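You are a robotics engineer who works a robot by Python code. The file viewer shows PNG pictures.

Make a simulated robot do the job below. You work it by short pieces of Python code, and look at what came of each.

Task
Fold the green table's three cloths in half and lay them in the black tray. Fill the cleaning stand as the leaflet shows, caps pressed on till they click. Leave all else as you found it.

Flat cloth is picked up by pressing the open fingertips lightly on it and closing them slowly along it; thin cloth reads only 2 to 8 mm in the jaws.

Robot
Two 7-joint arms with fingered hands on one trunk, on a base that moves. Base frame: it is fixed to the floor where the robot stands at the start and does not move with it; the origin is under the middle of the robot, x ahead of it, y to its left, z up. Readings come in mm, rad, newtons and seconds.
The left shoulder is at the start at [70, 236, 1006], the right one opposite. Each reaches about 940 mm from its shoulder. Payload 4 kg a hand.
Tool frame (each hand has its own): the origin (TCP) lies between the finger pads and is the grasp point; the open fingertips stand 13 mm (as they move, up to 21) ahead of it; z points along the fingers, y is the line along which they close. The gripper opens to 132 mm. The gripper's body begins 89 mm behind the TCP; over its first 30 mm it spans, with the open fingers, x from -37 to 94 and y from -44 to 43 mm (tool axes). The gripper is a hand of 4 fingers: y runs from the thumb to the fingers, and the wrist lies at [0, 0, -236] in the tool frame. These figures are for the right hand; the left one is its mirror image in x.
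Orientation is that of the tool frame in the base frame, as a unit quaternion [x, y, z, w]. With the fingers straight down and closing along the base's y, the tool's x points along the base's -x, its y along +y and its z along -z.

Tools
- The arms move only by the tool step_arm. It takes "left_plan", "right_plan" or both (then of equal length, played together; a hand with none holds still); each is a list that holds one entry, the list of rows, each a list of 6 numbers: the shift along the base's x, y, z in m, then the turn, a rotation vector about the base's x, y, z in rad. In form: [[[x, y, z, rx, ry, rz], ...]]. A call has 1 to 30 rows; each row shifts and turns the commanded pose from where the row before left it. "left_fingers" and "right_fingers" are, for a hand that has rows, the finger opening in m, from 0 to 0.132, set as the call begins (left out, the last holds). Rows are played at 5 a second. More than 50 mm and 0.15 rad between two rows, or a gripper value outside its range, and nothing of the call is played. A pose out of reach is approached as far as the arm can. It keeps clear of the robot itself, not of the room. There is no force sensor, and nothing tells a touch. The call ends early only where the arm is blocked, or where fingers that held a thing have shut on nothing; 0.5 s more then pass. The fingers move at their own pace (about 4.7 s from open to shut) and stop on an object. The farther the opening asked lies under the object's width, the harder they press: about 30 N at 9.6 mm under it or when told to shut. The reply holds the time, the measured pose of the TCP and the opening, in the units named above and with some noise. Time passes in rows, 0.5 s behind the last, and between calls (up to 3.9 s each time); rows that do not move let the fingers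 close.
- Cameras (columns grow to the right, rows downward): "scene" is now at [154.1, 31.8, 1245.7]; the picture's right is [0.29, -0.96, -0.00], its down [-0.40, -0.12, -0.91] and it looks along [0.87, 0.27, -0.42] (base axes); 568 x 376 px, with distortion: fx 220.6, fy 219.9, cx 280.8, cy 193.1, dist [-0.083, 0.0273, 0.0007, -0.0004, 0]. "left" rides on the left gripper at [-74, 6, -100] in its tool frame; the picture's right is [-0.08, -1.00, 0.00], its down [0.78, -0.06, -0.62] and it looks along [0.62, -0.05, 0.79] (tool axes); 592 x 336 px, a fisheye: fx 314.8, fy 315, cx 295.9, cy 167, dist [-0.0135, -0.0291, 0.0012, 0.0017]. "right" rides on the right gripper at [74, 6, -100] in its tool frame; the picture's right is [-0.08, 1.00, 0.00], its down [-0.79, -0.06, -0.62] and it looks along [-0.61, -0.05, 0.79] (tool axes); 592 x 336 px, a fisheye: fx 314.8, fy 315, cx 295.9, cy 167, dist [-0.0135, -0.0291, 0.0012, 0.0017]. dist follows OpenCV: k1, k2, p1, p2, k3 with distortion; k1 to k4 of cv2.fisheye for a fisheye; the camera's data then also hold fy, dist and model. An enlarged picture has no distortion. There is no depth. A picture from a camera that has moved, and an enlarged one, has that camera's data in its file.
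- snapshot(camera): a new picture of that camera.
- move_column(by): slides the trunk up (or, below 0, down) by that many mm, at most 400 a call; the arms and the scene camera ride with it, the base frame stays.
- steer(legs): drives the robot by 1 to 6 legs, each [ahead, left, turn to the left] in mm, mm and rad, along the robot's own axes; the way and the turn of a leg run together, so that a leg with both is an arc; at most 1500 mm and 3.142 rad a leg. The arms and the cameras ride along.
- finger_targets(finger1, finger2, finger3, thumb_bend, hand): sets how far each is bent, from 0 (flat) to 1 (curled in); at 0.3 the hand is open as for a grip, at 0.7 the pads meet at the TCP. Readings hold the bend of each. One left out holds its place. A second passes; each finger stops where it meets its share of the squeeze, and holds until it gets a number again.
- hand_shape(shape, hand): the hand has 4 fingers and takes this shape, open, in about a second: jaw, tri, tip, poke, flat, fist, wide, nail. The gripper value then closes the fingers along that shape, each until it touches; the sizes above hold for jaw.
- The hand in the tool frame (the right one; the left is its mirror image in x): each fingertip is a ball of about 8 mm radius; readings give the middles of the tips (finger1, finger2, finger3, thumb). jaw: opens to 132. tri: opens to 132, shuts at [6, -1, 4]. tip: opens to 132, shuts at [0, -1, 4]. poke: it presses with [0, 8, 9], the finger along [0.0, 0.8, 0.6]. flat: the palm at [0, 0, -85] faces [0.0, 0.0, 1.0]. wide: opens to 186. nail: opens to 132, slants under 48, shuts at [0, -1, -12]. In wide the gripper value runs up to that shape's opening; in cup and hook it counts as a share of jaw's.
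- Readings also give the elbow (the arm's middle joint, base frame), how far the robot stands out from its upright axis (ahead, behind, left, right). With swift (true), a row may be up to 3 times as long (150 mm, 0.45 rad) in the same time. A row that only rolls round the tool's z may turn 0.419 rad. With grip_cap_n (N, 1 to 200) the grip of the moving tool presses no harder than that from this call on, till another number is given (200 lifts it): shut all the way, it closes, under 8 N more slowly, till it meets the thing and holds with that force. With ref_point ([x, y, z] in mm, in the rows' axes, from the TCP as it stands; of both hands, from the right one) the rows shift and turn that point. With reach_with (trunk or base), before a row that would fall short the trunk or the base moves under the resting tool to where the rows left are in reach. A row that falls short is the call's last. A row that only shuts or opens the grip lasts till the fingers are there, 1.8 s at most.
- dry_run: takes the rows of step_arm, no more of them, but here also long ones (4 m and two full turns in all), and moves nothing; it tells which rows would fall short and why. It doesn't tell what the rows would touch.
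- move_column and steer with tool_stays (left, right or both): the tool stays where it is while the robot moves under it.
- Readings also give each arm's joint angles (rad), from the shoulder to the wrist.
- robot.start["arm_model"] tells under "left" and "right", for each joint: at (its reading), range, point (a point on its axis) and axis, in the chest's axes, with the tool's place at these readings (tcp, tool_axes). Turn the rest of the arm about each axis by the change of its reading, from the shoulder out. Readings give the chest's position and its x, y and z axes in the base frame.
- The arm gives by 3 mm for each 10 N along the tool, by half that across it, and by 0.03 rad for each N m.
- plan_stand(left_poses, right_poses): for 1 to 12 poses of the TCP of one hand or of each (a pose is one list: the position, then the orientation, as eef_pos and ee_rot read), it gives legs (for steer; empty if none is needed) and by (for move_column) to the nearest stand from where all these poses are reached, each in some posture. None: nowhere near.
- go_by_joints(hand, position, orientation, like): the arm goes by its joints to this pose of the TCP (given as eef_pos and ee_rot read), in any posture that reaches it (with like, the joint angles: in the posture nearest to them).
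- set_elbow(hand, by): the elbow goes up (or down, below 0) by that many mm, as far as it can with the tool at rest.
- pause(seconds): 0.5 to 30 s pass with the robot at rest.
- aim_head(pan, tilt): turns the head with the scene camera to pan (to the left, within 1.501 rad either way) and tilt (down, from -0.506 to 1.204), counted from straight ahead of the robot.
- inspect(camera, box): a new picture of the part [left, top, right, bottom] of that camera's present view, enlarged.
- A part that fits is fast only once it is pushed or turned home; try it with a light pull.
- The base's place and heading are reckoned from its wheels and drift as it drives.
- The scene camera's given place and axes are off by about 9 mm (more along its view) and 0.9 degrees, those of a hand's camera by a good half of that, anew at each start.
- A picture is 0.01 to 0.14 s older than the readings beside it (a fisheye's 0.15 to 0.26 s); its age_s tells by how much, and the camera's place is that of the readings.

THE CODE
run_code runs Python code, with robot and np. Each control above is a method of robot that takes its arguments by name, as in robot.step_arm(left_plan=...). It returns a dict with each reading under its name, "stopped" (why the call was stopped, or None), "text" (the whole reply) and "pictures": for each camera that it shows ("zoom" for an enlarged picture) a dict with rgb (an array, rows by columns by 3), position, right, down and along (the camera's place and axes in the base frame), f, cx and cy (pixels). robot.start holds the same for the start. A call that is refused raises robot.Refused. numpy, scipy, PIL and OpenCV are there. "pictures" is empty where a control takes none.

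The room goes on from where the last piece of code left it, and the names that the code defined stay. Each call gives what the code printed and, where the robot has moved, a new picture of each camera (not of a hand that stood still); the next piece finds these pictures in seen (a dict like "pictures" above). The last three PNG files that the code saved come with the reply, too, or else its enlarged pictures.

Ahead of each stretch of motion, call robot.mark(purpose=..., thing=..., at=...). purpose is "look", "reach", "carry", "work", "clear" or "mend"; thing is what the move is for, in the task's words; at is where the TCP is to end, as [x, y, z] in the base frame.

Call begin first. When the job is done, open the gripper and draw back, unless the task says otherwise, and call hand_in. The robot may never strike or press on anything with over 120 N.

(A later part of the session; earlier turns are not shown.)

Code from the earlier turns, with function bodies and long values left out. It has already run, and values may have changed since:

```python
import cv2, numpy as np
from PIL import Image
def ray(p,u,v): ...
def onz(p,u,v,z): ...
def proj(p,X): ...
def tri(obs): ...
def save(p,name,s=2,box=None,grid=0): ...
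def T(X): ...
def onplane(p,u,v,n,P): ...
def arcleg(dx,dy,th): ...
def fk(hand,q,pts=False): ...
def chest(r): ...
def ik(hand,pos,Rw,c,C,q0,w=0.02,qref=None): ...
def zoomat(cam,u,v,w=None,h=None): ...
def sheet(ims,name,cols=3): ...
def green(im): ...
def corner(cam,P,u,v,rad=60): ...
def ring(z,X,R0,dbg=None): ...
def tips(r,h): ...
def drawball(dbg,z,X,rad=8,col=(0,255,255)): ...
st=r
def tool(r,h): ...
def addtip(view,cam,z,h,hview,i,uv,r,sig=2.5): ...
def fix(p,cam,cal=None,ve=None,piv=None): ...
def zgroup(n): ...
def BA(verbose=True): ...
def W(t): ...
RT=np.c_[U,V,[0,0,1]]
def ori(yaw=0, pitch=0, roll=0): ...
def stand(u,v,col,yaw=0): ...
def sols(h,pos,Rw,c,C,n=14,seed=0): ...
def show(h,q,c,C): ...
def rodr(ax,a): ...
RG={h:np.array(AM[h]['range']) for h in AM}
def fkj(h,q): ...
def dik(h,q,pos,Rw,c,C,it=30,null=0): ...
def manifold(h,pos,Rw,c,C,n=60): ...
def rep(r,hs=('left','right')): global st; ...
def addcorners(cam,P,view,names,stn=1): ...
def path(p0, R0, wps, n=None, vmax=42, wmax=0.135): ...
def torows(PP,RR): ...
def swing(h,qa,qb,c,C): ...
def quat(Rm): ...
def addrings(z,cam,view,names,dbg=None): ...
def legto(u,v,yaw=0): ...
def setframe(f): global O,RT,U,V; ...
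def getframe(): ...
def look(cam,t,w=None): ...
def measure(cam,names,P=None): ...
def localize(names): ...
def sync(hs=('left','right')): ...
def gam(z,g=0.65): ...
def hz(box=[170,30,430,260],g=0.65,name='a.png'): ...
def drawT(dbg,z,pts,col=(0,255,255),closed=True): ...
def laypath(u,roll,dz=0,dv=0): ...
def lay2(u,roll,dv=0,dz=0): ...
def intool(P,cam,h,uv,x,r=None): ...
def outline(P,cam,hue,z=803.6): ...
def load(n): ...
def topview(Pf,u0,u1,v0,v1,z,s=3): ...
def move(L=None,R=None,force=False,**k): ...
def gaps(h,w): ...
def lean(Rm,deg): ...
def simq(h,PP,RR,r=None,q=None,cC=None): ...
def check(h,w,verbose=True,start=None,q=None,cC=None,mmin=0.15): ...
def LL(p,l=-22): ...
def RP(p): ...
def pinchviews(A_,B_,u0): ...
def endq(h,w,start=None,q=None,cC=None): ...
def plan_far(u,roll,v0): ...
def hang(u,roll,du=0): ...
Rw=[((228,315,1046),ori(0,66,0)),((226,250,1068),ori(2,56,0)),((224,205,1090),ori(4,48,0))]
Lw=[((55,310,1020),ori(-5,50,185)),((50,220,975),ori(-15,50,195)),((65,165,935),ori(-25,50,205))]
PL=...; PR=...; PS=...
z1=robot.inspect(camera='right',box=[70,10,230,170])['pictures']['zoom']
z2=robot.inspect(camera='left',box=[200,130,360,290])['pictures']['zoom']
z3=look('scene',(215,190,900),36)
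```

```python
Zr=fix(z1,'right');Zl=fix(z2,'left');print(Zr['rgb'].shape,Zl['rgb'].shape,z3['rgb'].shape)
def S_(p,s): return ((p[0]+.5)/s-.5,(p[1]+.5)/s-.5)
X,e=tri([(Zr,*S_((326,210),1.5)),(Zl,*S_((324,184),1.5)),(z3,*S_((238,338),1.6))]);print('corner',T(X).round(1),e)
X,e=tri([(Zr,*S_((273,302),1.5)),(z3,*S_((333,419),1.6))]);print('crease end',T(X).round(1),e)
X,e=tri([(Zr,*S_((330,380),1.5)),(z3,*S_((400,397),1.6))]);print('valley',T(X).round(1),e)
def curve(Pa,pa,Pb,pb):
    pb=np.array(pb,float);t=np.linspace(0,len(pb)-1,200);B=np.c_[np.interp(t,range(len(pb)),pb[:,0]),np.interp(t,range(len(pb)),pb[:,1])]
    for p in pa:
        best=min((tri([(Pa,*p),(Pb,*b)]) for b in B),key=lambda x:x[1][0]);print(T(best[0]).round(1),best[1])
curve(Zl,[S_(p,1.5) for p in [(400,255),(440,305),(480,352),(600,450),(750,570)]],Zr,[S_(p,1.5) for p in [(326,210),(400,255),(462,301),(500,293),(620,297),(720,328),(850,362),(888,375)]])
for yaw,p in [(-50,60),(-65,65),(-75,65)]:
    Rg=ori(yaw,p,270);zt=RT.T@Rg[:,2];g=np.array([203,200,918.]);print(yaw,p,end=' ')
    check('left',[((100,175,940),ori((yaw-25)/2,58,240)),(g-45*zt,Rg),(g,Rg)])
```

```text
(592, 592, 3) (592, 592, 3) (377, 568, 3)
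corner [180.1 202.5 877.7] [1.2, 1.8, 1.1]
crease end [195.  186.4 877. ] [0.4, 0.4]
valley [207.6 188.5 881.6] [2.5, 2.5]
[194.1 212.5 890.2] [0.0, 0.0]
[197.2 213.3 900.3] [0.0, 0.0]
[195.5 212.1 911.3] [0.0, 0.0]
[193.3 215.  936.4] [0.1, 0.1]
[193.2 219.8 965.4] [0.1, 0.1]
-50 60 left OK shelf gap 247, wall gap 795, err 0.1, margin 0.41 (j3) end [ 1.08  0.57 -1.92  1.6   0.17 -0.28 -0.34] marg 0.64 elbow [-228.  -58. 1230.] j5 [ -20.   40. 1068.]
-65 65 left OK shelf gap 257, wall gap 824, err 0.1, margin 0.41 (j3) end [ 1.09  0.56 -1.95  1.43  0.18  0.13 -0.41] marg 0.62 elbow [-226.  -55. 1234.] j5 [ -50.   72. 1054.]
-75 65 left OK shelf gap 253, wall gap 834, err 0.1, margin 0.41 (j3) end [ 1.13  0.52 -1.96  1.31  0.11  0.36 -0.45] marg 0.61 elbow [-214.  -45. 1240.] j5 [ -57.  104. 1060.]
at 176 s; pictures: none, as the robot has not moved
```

```python
Rg=ori(-72,63,270);zt=RT.T@Rg[:,2];g=np.array([206,199,903.])-5*zt
robot.mark(purpose='mend',thing='orange cloth',at=list(W(g)))
r=move(L=[((105,172,940),ori(-50,57,240)),(g-38*zt,Rg)],lf=40,post=1)
PS=look('scene',(200,200,910),60);PR=fix(robot.snapshot(camera='right')['pictures']['right'],'right');PL=fix(robot.snapshot(camera='left')['pictures']['left'],'left')
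def dots(P,pts,name,s=2,g=0.65):
    im=cv2.resize(gam(P,g),None,fx=s,fy=s,interpolation=cv2.INTER_CUBIC)
    for t in pts:
        x,y=proj(P,W(t))[0];cv2.circle(im,(int((x+.5)*s),int((y+.5)*s)),4,(0,255,255),1)
    if name: Image.fromarray(im).save(name)
    return im
yt=RT.T@Rg[:,1];pts=[g+5*zt,g+5*zt+28*yt,g+5*zt-29*yt]
dots(PS,pts,'a.png',1.6);dots(PR,pts,'b.png');dots(PL,pts,'c.png');
```

```text
t 178.6 stopped None base [ 169.9 -389.3] 0.5 chest z 1384.8
  left [169.5 186.1 923. ] z [ 0.846  0.279 -0.455] y [ 0.315 -0.949  0.002] w 39.7 bend [0.58, 0.58, 0.58, 0.58] q [ 1.15  0.64 -1.97  1.47  0.09  0.26 -0.46] elbow [-252.  -61. 1254.]
   off cmd left [-0.1 -1.   0.5] rot [-0.14 -0.01  0.34] [[-22.9, 27.9, 5.2], [-0.4, 27.6, 5.4], [23.2, 27.7, 5.0], [-0.1, -29.7, 3.8]]
at 179 s; pictures: scene, left, a.png, b.png, c.png
```

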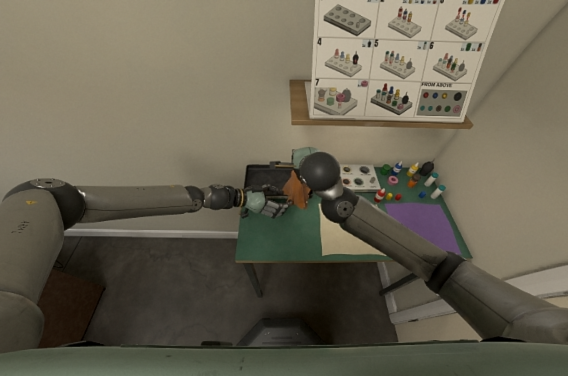

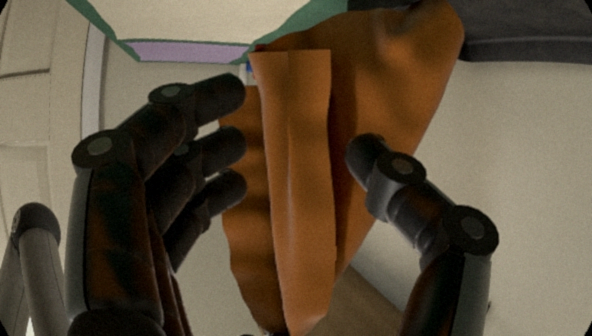

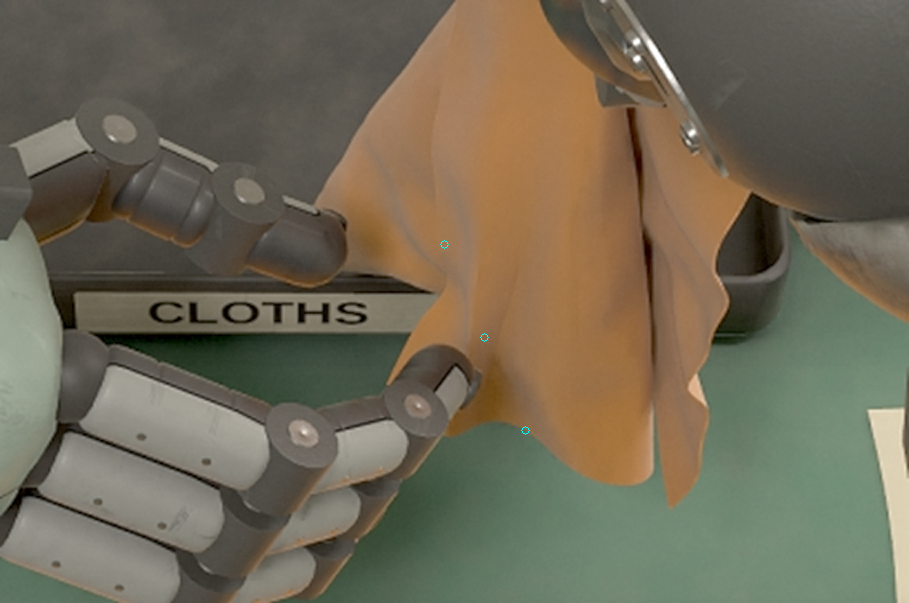

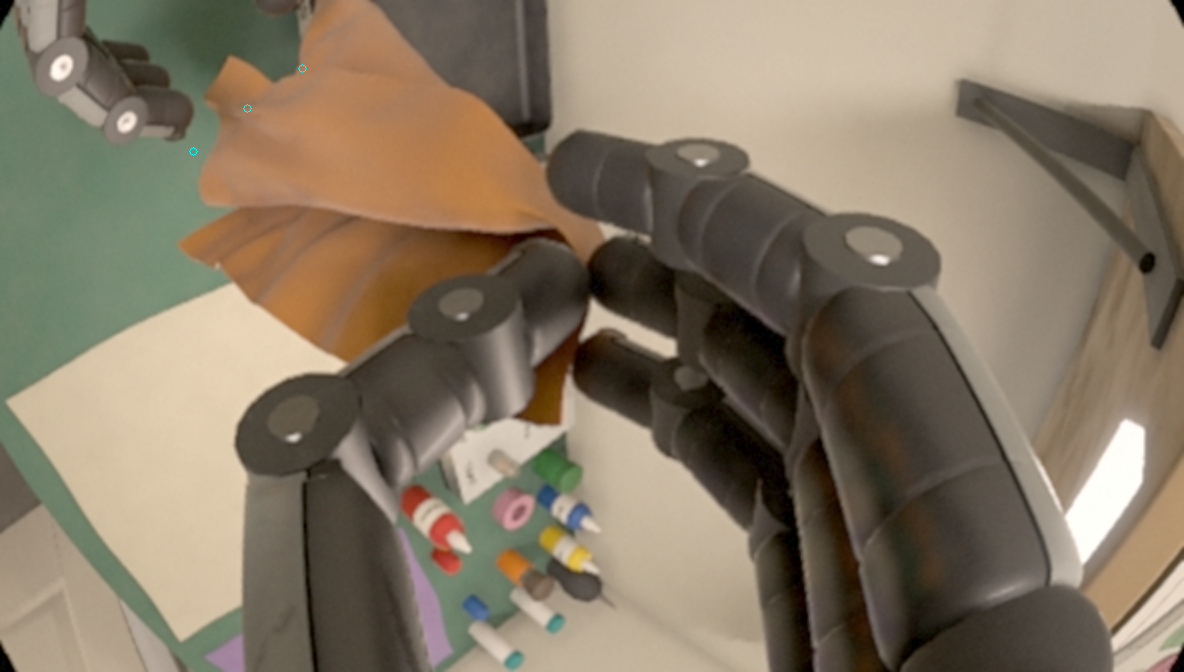

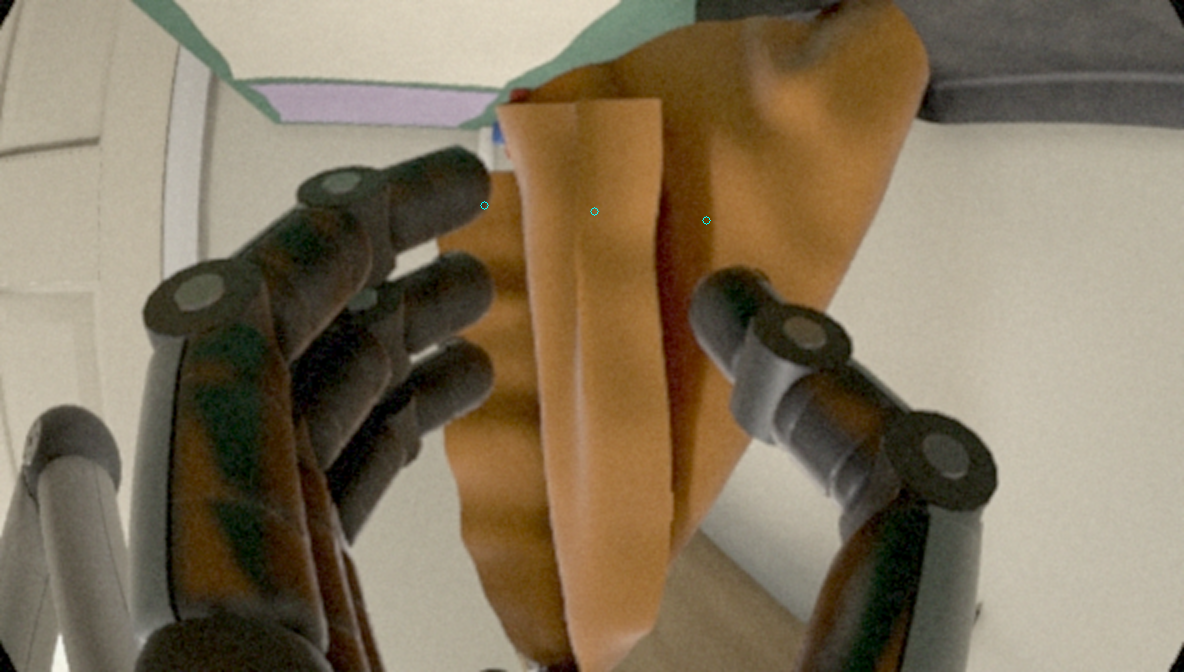

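```python
g=np.array([211,204,901.])-5*zt
robot.mark(purpose='mend',thing='orange cloth',at=list(W(g)))
r=move(L=[(g-20*zt+[0,1,0],Rg),(g,Rg)],n=4)
r=move(L=[(g,Rg)],n=1,post=5,lf=0,cap=6)
PS=look('scene',(200,200,910),60);PR=fix(robot.snapshot(camera='right')['pictures']['right'],'right')
z2=robot.inspect(camera='left',box=[200,40,400,240])['pictures']['zoom'];save(gam(z2),'b.png',1.5);save(gam(PS),'a.png',1.6)
```

```text
t 179.8 stopped None base [ 169.9 -389.3] 0.5 chest z 1384.8
  left [207.4 202.  903.8] z [ 0.845  0.278 -0.457] y [ 0.313 -0.95   0.001] w 39.7 bend [0.58, 0.58, 0.58, 0.58] q [ 1.11  0.52 -1.94  1.34  0.09  0.26 -0.45] elbow [-213.  -48. 1234.]
   off cmd left [ 0.6 -0.6  0.5] rot [-0.12  0.16  0.24] [[-22.9, 27.9, 5.2], [-0.4, 27.6, 5.4], [23.2, 27.7, 5.0], [-0.1, -29.7, 3.8]]
t 183.3 stopped None base [ 169.9 -389.3] 0.5 chest z 1384.8
  left [206.9 202.1 903.7] z [ 0.844  0.281 -0.457] y [ 0.316 -0.949  0.   ] w 0.0 bend [0.74, 0.69, 0.74, 0.7] q [ 1.11  0.52 -1.94  1.34  0.09  0.26 -0.45] elbow [-213.  -48. 1234.]
   off cmd left [ 0.1 -0.5  0.4] rot [-0.08  0.17  0.4 ] [[-23.5, -2.4, 4.2], [-0.1, 6.6, 7.5], [23.2, -1.9, 3.7], [-0.2, -7.1, 4.6]]
at 184 s; pictures: scene, left, b.png, a.png
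```

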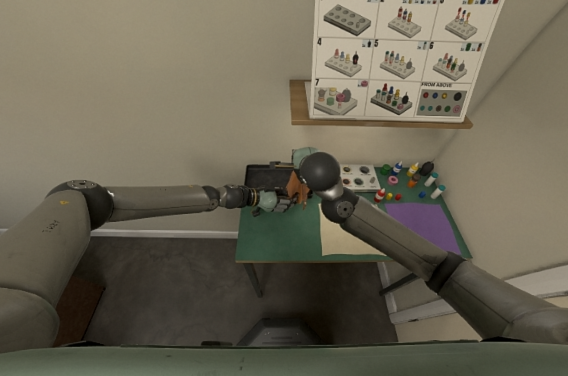

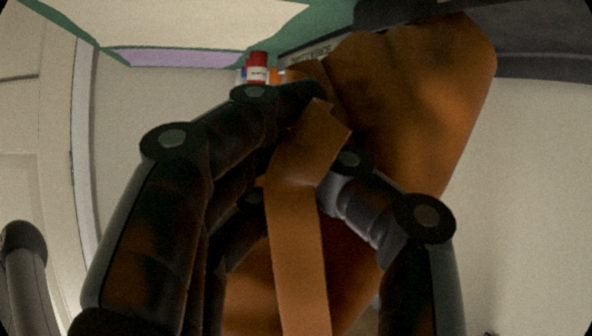

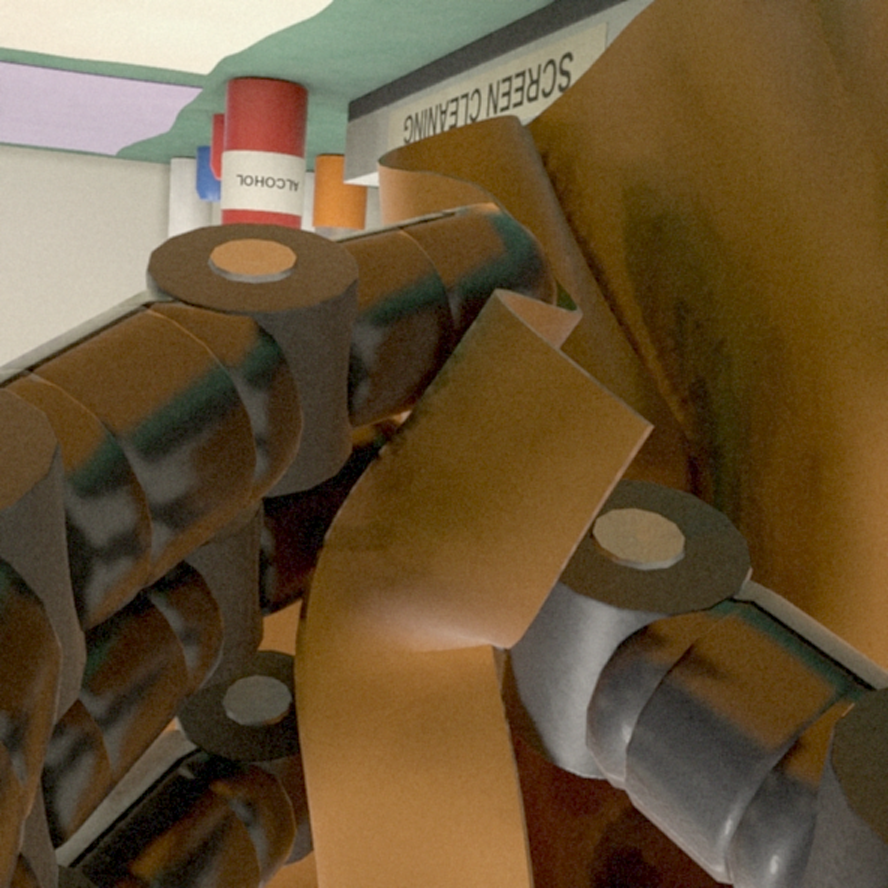

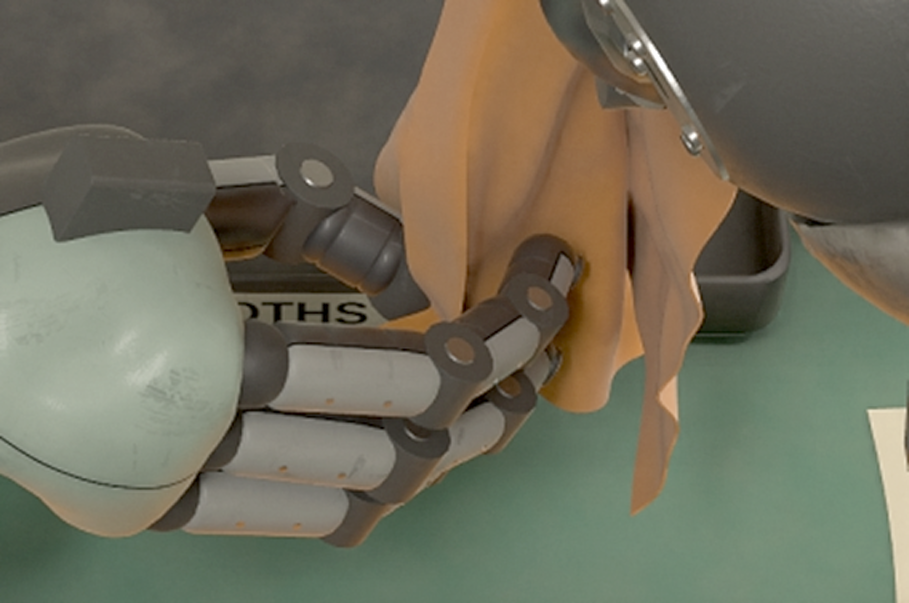

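```python
Lw=[((140,210,934),ori(-52,59,246)),((80,222,989),ori(-24,53,211)),((57,236,1048),ori(-3,50,180))]
Rw=[((228,219,1079),ori(2,52,0)),((232,235,1068),ori(0,56,0))]
if check('left',Lw) and check('right',Rw):
    robot.mark(purpose='mend',thing='orange cloth',at=list(W((57,236,1048))))
    r=move(L=Lw,R=Rw,vmax=22,wmax=.11,post=2)
    PS=look('scene',(150,250,950),150);save(gam(PS),'a.png',1.6)
    hz([0,0,440,336],name='b.png')
```

```text
left OK shelf gap 193, wall gap 825, err 0.1, margin 0.51 (j3) end [ 1.51  0.62 -1.88  1.96 -0.84 -0.98 -0.56] marg 0.56 elbow [-242.  -25. 1358.] j5 [  13.   59. 1270.]
right OK shelf gap 147, wall gap 329, err 0.0, margin 0.45 (j4) end [ 0.72  0.51 -1.27  1.96  0.57 -1.38  0.75] marg 0.55 elbow [ 549. -103. 1152.] j5 [ 284.   -5. 1162.]
t 187.7 stopped None base [ 169.9 -389.3] 0.5 chest z 1385.5
  left [  56.6  235.3 1048.5] z [ 0.044  0.765 -0.642] y [-0.036 -0.641 -0.767] w 0.0 bend [0.74, 0.69, 0.74, 0.7] q [ 1.51  0.62 -1.87  1.97 -0.85 -0.99 -0.55] elbow [-243.  -26. 1359.]
  right [ 231.9  234.  1068.5] z [-0.004  0.829 -0.559] y [0.    0.559 0.83 ] w 2.3 bend [0.74, 0.72, 0.74, 0.65] q [ 0.73  0.52 -1.29  1.98  0.6  -1.38  0.74] elbow [ 550. -104. 1155.]
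   off cmd left [-0.4 -0.7  0.5] rot [ 0.04 -0.04 -0.25] [[-23.5, -2.4, 4.2], [0.1, 7.4, 7.3], [23.2, -1.9, 3.7], [0.3, -7.3, 4.3]]
   off cmd right [-0.1 -1.   0.5] rot [0.05 0.14 0.2 ] [[23.0, -3.2, 4.1], [-0.1, 1.8, 4.8], [-23.5, -4.1, 4.0], [-0.3, -14.1, 1.7]]
at 188 s; pictures: scene, right, left, a.png, b.png
```

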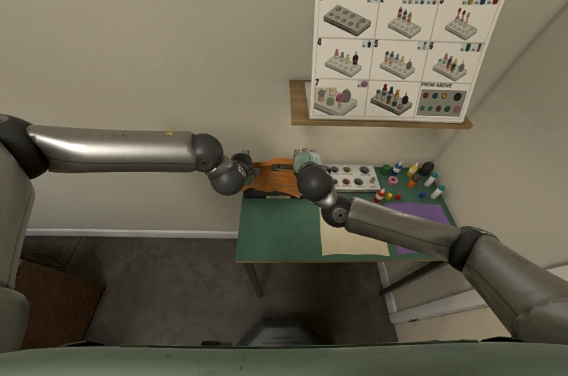

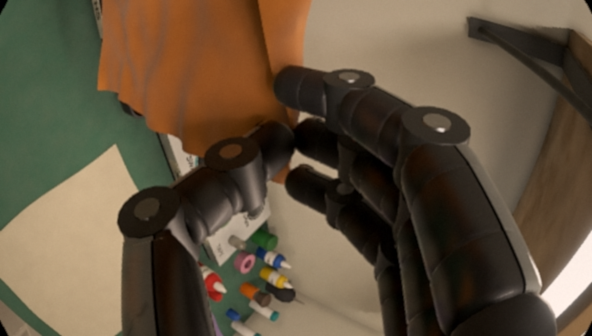

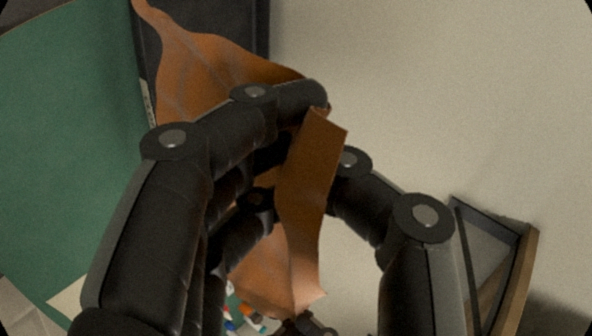

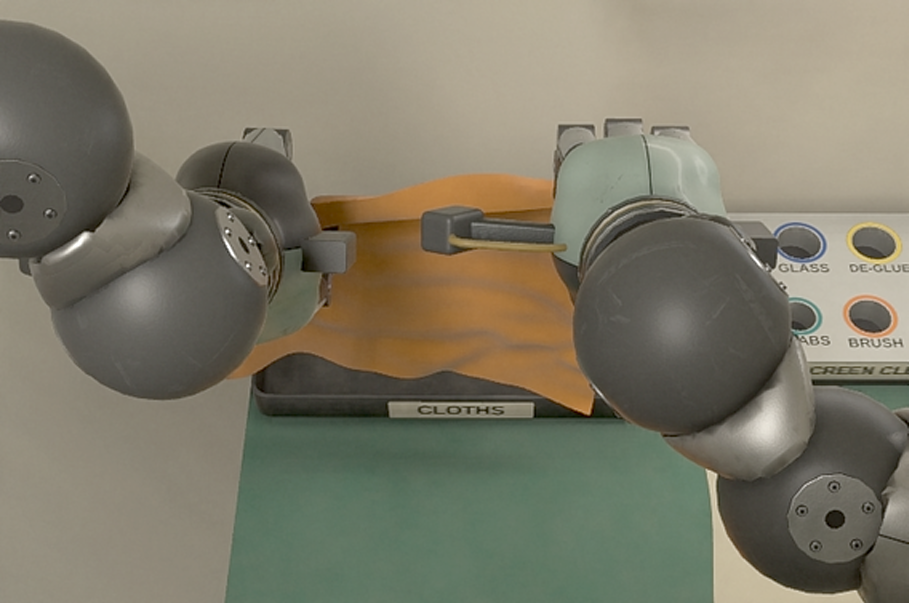

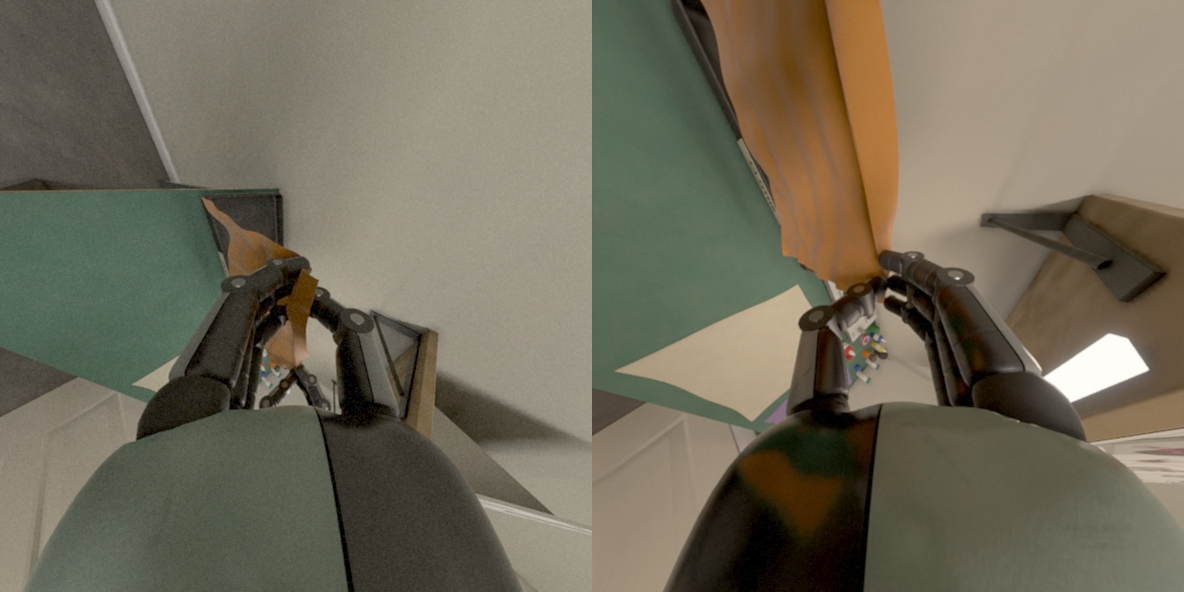

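```python
PS=look('scene',(150,240,900),105)
PR=fix(robot.inspect(camera='right',box=[0,0,200,200])['pictures']['zoom'],'right');PL=fix(robot.inspect(camera='left',box=[80,0,280,200])['pictures']['zoom'],'left')
save(gam(PS),'a.png',2,grid=50);save(gam(PR),'b.png',1.5,grid=50);save(gam(PL),'c.png',1.5,grid=50)
```

```text
at 188 s; pictures: a.png, b.png, c.png
```

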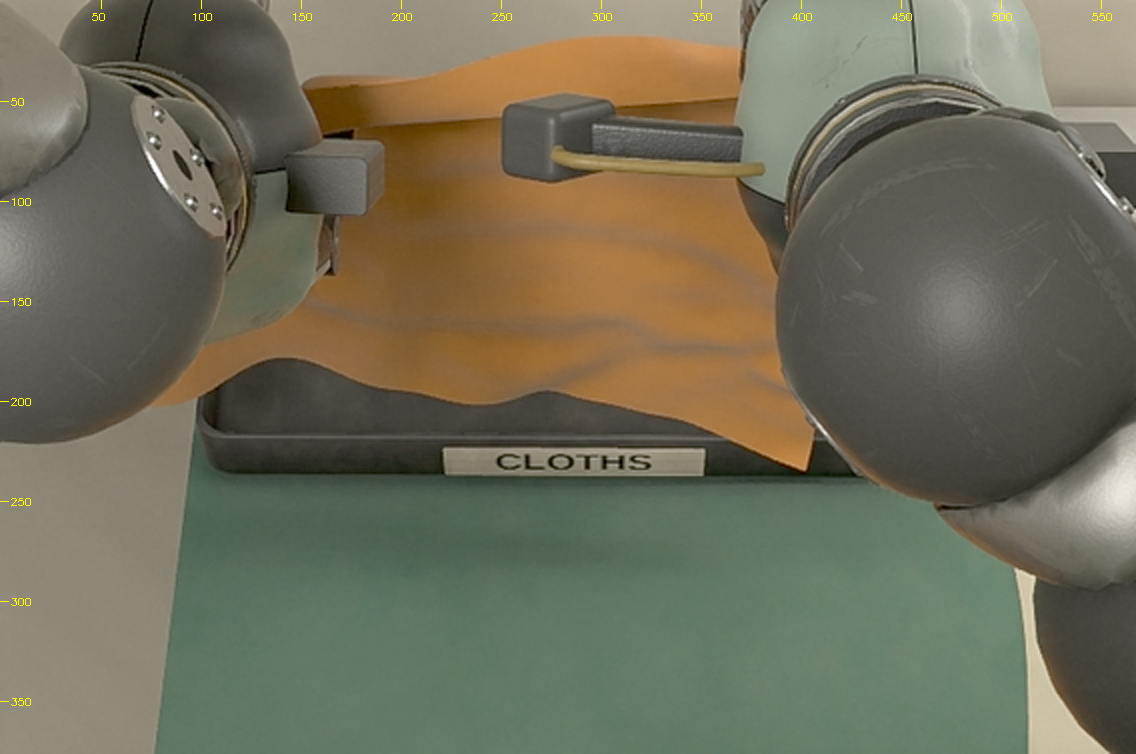

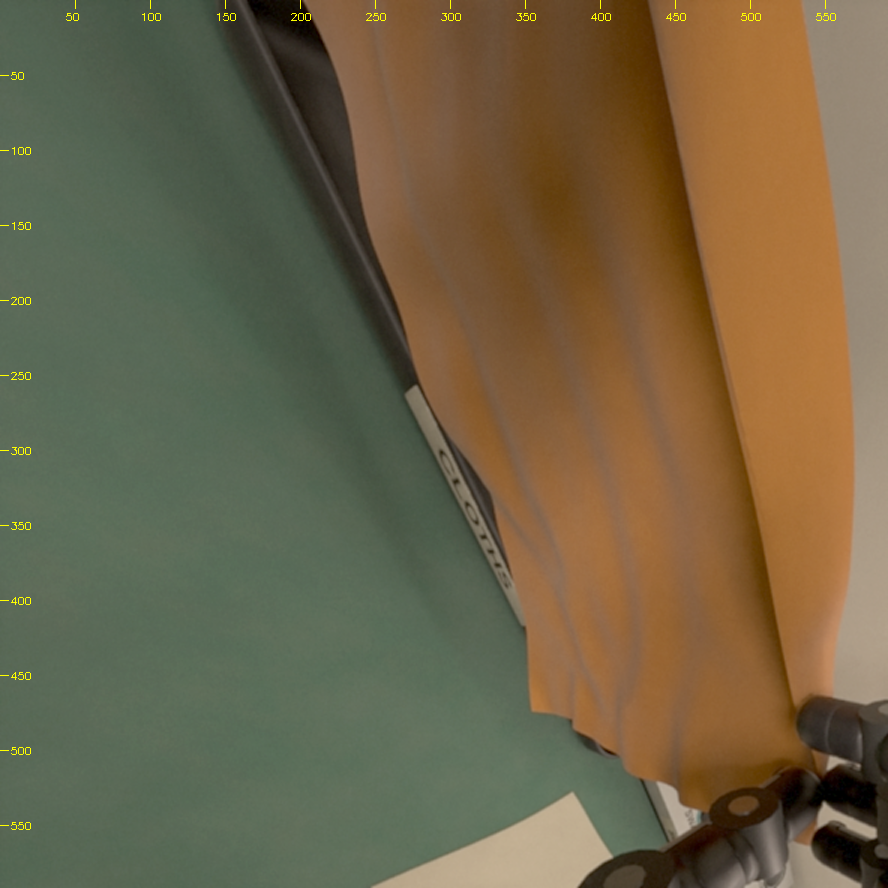

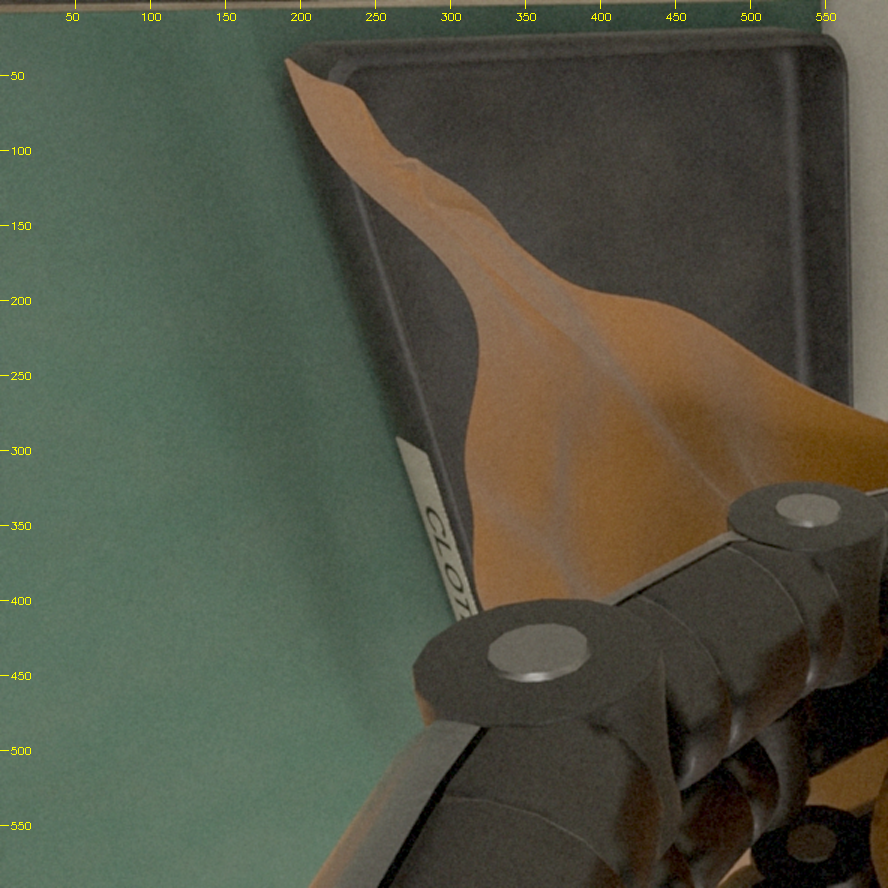

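```python
X,e=tri([(PS,402,234),(PR,354,474)]);print('nr',T(X).round(1),e)
X,e=tri([(PS,72,203),(PL,191,39)]);print('nl',T(X).round(1),e)
edge=[(72,203),(95,200),(115,187),(140,178),(165,183),(185,192),(215,197),(238,201),(258,198),(272,195),(300,202),(330,207),(360,217),(402,234)]
print('L');curve(PL,[(212,90),(235,120),(280,155),(310,190),(319,230),(310,300),(315,370)],PS,edge)
print('R');curve(PR,[(204,3),(228,50),(240,130),(270,220),(300,285),(328,335),(350,410)],PS,edge)
```

```text
nr [234.2 227.4 868.6] [0.8, 0.8]
nl [  0.2 241.9 888.3] [2.3, 2.3]
L
[ 14.3 246.9 882.9] [0.0, 0.0]
[ 21.2 248.7 887.6] [0.0, 0.0]
[ 32.9 260.9 882.7] [0.1, 0.1]
[ 45.9 270.  877.1] [0.1, 0.1]
[ 75.1 291.5 830.3] [0.0, 0.0]
[ 87.7 265.  863.8] [0.0, 0.0]
[114.8 258.  865.9] [0.0, 0.0]
R
[ 35.4 266.6 877.3] [0.0, 0.0]
[ 47.9 265.5 882.7] [0.1, 0.1]
[ 72.8 253.1 887.6] [0.1, 0.1]
[ 99.3 249.9 882.1] [0.2, 0.2]
[122.9 251.8 876.3] [0.1, 0.1]
[146.1 254.9 875. ] [0.3, 0.3]
[191.5 249.9 864.1] [0.3, 0.3]
at 188 s; pictures: none, as the robot has not moved
```

```python
Lw=[((57,310,1022),ori(-1,50,180)),((57,365,1002),ori(0,50,180)),((57,394,990),ori(0,48,180))]
Rw=[((232,308,1052),ori(0,64,0)),((232,363,1038),ori(0,68,0)),((232,392,1027),ori(0,68,0))]
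if check('left',Lw) and check('right',Rw):
    robot.mark(purpose='carry',thing='orange cloth',at=list(W((232,392,1027))))
    r=move(L=Lw,R=Rw,vmax=20,post=2)
    PS=look('scene',(150,390,870),105)
    PR=fix(robot.inspect(camera='right',box=[0,0,200,200])['pictures']['zoom'],'right');PL=fix(robot.inspect(camera='left',box=[80,0,280,200])['pictures']['zoom'],'left')
    save(gam(PS),'a.png',2,grid=50);save(gam(PR),'b.png',1.5,grid=50);save(gam(PL),'c.png',1.5,grid=50)
```

```text
left OK shelf gap 138, wall gap 821, err 0.1, margin 0.56 (j4) end [ 1.44  0.35 -1.94  1.24 -0.54 -0.62 -0.85] marg 0.63 elbow [-157.    8. 1330.] j5 [  23.  191. 1213.]
right OK shelf gap 91, wall gap 330, err 0.0, margin 0.56 (j4) end [ 0.77  0.31 -1.19  1.33  0.43 -0.85  0.86] marg 0.71 elbow [ 483.  -75. 1150.] j5 [ 277.  111. 1099.]
t 190.4 stopped None base [ 169.9 -389.4] 0.5 chest z 1385.2
  left [ 57.1 393.8 989.8] z [ 0.002  0.744 -0.669] y [-0.003 -0.669 -0.744] w 0.0 bend [0.74, 0.69, 0.74, 0.7] q [ 1.44  0.36 -1.93  1.26 -0.55 -0.63 -0.86] elbow [-162.    6. 1331.]
  right [ 231.8  390.2 1026.8] z [-0.001  0.926 -0.378] y [-0.002  0.378  0.926] w 2.3 bend [0.74, 0.72, 0.74, 0.65] q [ 0.78  0.32 -1.21  1.36  0.44 -0.87  0.88] elbow [ 488.  -76. 1152.]
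   off cmd left [ 0.1 -0.2 -0.2] rot [ 0.04  0.05 -0.22] [[-23.5, -2.4, 4.2], [0.1, 7.4, 7.3], [23.2, -1.9, 3.7], [0.3, -7.3, 4.3]]
   off cmd right [-0.2 -1.8 -0.2] rot [-0.23 -0.1   0.12] [[23.0, -3.2, 4.1], [-0.1, 1.8, 4.8], [-23.5, -4.1, 4.0], [-0.3, -14.1, 1.7]]
at 192 s; pictures: scene, right, left, a.png, b.png, c.png
```

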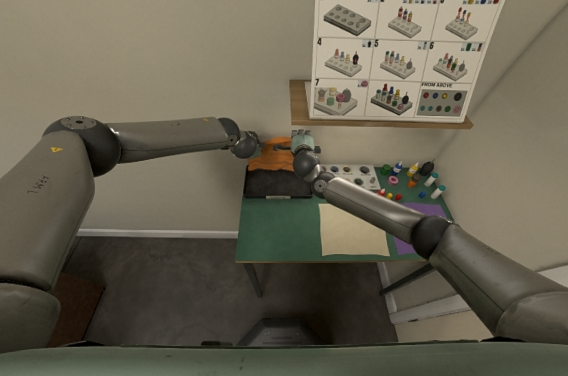

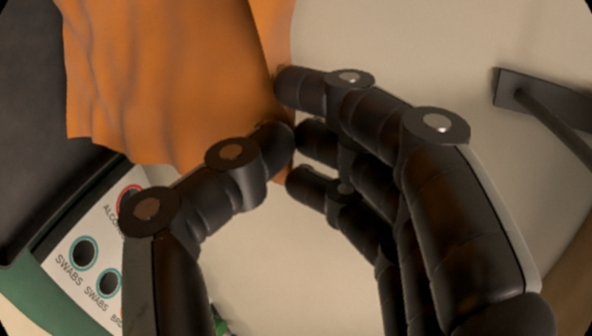

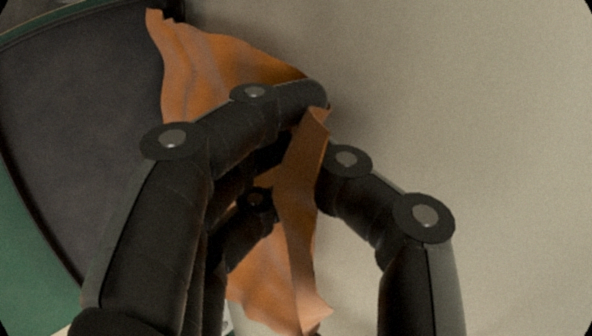

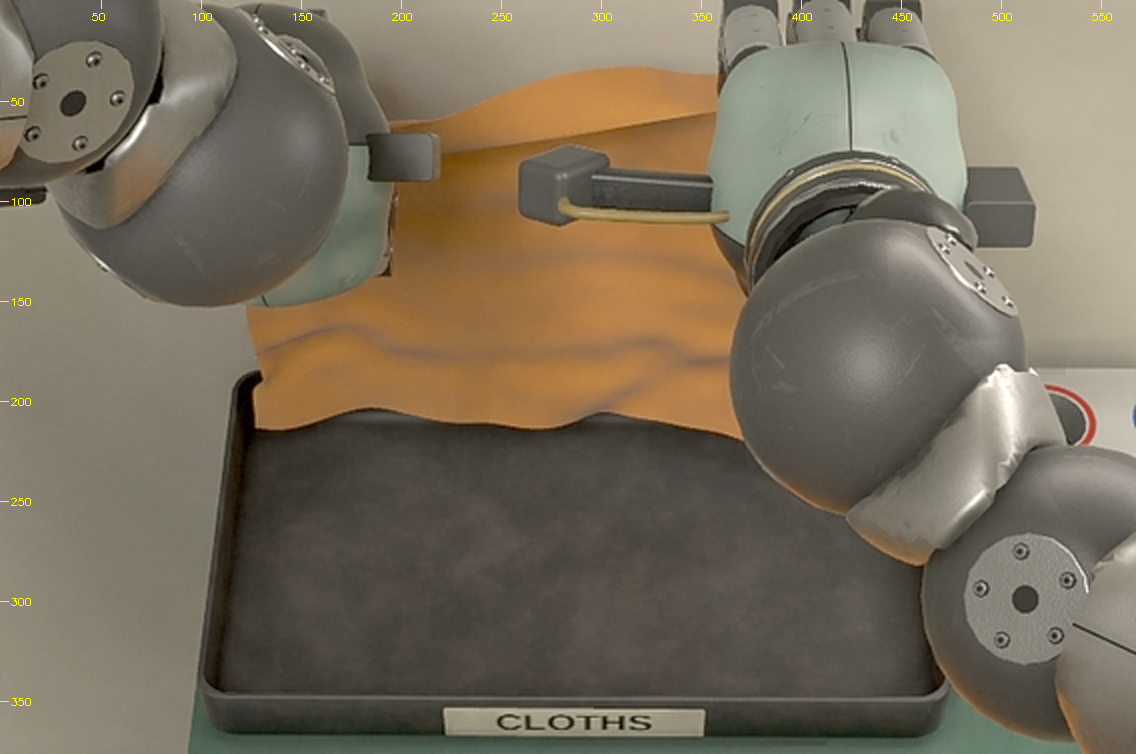

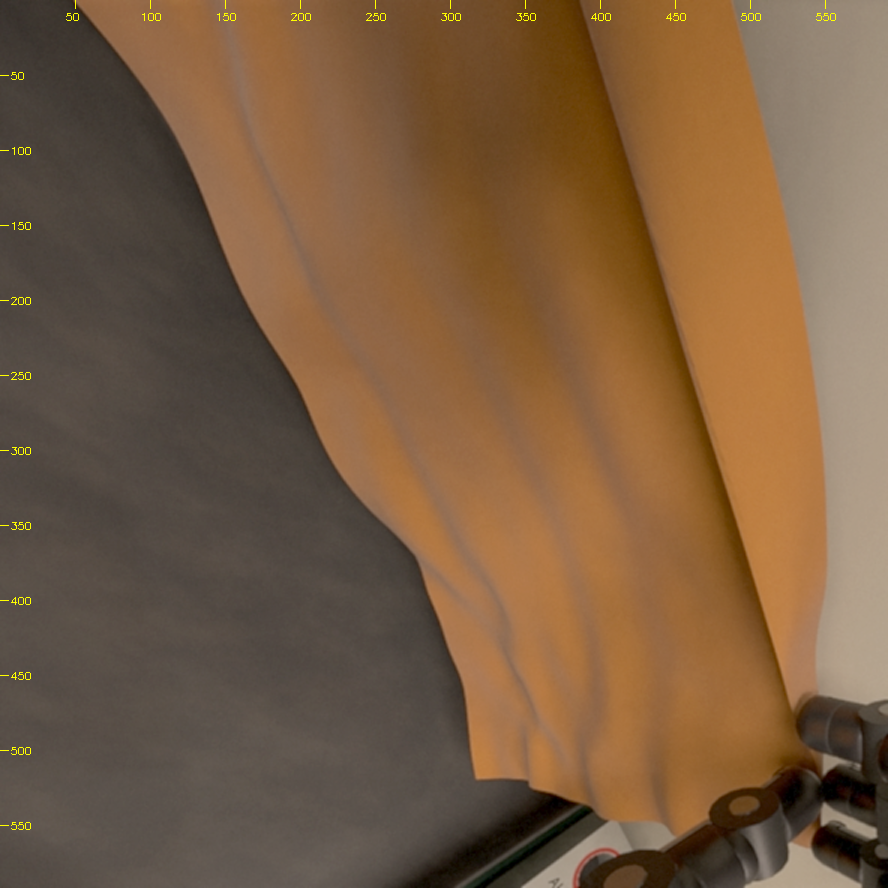

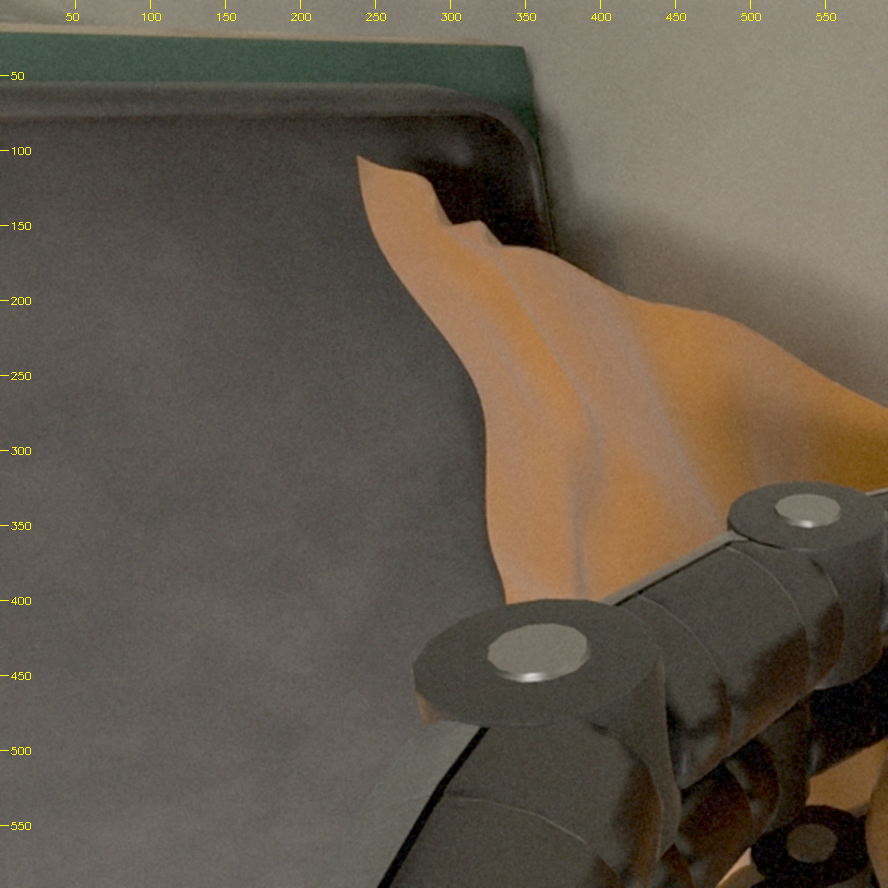

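```python
X,e=tri([(PS,127,213),(PL,238,103)]);print('nl',T(X).round(1),e)
edge=[(127,213),(145,214),(165,207),(185,203),(205,207),(235,211),(260,213),(280,212),(300,205),(320,209),(345,213),(370,219)]
print('L');curve(PL,[(245,145),(270,187),(305,235),(322,275),(324,340),(335,390)],PS,edge)
print('R');curve(PR,[(52,2),(105,68),(135,135),(165,205),(200,260),(230,320),(278,372),(307,450)],PS,edge)
o,d=ray(PR,317,519);print([T(o+d*t).round() for t in (230,245,260)])
```

```text
nl [ 16.5 400.7 834.5] [0.7, 0.7]
L
[ 25.8 398.1 837.3] [0.0, 0.0]
[ 38.  403.3 834.3] [0.0, 0.0]
[ 53.8 411.2 832.6] [0.1, 0.1]
[ 68.3 414.7 830.6] [0.0, 0.0]
[ 91.4 410.5 829.7] [0.1, 0.1]
[116.5 413.6 821.9] [0.0, 0.0]
R
[ 51.4 414.9 828.1] [0.0, 0.0]
[ 59.9 422.  822.8] [0.1, 0.1]
[ 77.1 417.6 824.5] [0.2, 0.2]
[ 98.2 411.3 827.2] [0.1, 0.1]
[114.3 414.7 820.8] [0.2, 0.2]
[139.2 407.6 828.4] [0.0, 0.0]
[164.1 416.2 826.8] [0.1, 0.1]
[209.6 405.2 826.2] [0.2, 0.2]
[array([242., 371., 862.]), array([247., 376., 849.]), array([252., 381., 835.])]
at 192 s; pictures: none, as the robot has not moved
```

```python
D=[(5,0,-16),(10,-21,-30),(12,-47,-45),(12,-71,-70),(11,-90,-99),(10,-96,-122)]
Lw=[((57+a,394+b,990+c),ori(0,p,180)) for (a,b,c),p in zip(D,(48,47,45,43,41,40))]
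Rw=[((232+a,392+b,1027+c),ori(0,p,0)) for (a,b,c),p in zip(D,(67,64,60,55,49,45))]
if check('left',Lw) and check('right',Rw):
    robot.mark(purpose='work',thing='orange cloth',at=list(W(Rw[-1][0])))
    r=move(L=Lw,R=Rw,vmax=16,wmax=.06,post=1)
    PS=look('scene',(150,350,830),105);save(gam(PS),'a.png',2,grid=50)
    hz([60,0,420,336],name='b.png')
```

```text
left OK shelf gap 138, wall gap 809, err 0.1, margin 0.57 (j3) end [ 1.27  0.35 -2.    1.31 -0.5  -0.69 -0.8 ] marg 0.57 elbow [-158.   -5. 1274.] j5 [  31.  134. 1118.]
right OK shelf gap 94, wall gap 369, err 0.0, margin 0.71 (j2) end [ 0.55  0.32 -0.96  1.44  0.04 -1.05  0.96] marg 0.72 elbow [ 491. -129. 1106.] j5 [ 298.   74. 1072.]
t 195.5 stopped None base [ 169.9 -389.4] 0.5 chest z 1384.9
  left [ 67.4 297.2 867.9] z [ 0.002  0.641 -0.768] y [ 0.    -0.768 -0.641] w 0.0 bend [0.74, 0.69, 0.74, 0.7] q [ 1.28  0.36 -2.    1.33 -0.51 -0.7  -0.8 ] elbow [-161.   -8. 1276.]
  right [241.7 295.  906.2] z [-0.002  0.706 -0.708] y [-0.005  0.708  0.706] w 2.3 bend [0.74, 0.72, 0.74, 0.65] q [ 0.54  0.33 -0.96  1.46  0.04 -1.06  0.96] elbow [ 493. -133. 1105.]
   off cmd left [ 0.4 -0.8 -0.1] rot [-0.15 -0.09 -0.05] [[-23.5, -2.4, 4.2], [0.1, 7.4, 7.3], [23.2, -1.9, 3.7], [0.3, -7.3, 4.3]]
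   off cmd right [-0.3 -1.   1.2] rot [-0.09 -0.13  0.29] [[23.0, -3.2, 4.1], [-0.4, 0.8, 4.8], [-23.5, -4.1, 4.0], [-0.3, -14.1, 1.7]]
at 196 s; pictures: scene, right, left, a.png, b.png
```

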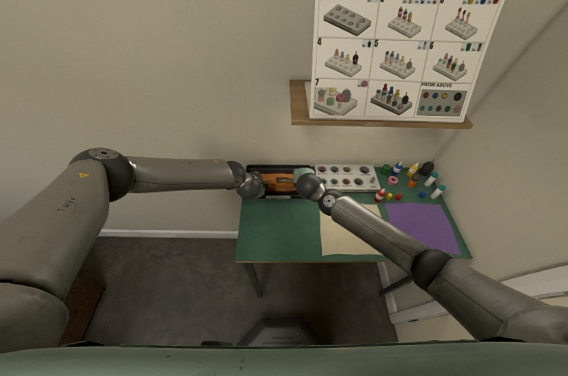

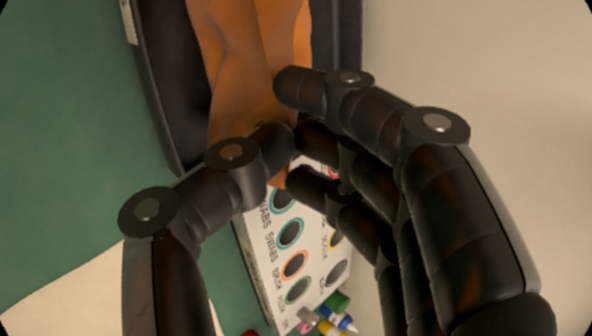

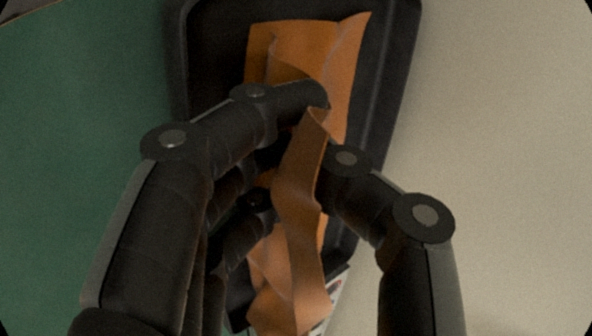

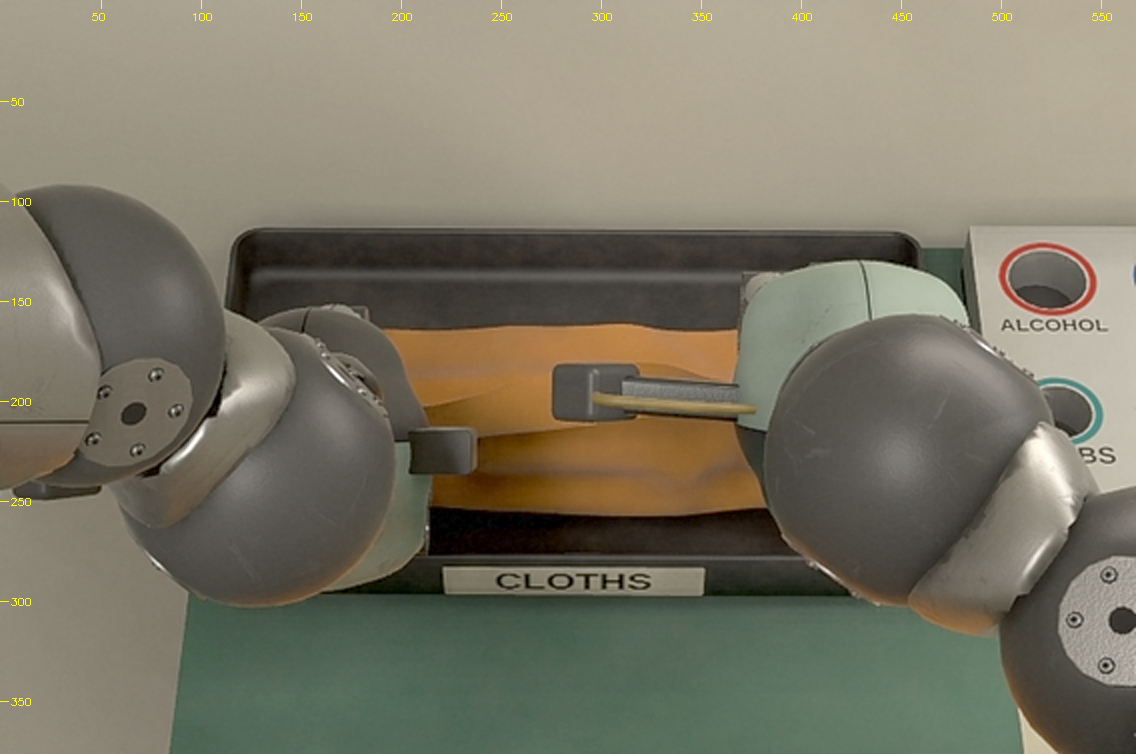

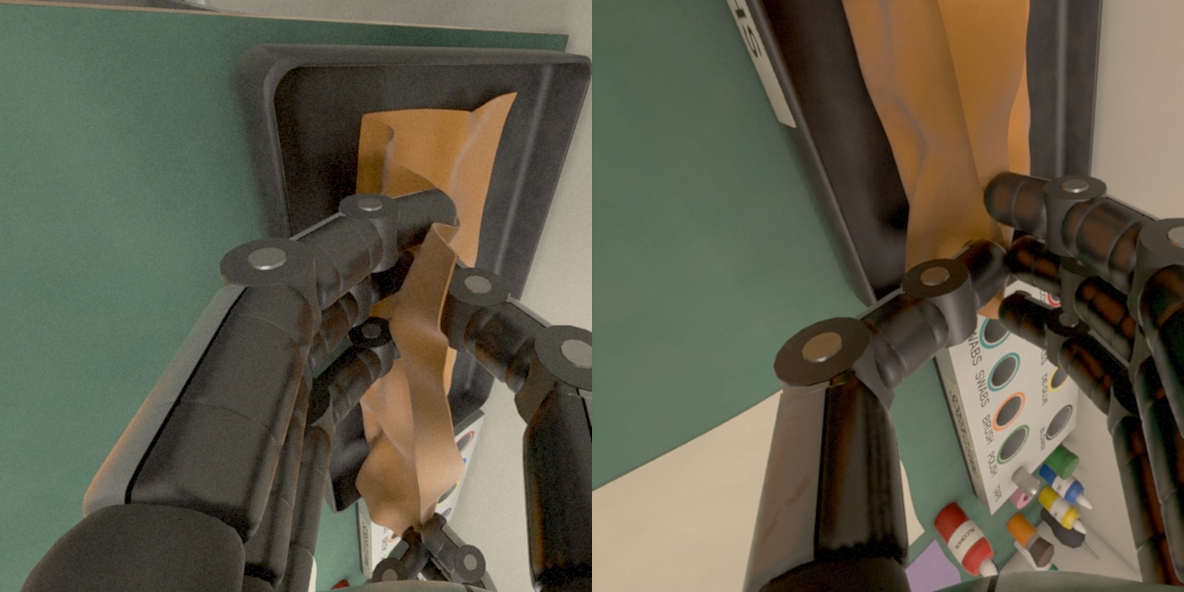

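```python
def trayviews(z=808,name='a.png'):
    global PS,PR,PL
    PS=look('scene',(150,350,830),105);PR=fix(robot.inspect(camera='right',box=[120,0,420,300])['pictures']['zoom'],'right');PL=fix(robot.inspect(camera='left',box=[150,0,450,300])['pictures']['zoom'],'left')
    sheet([topview(PL,0,300,260,450,z,s=2.2),topview(PR,0,300,260,450,z,s=2.2),topview(PS,0,300,260,450,z,s=2.2)],name,2)
trayviews()
```

```text
at 196 s; pictures: a.png
```

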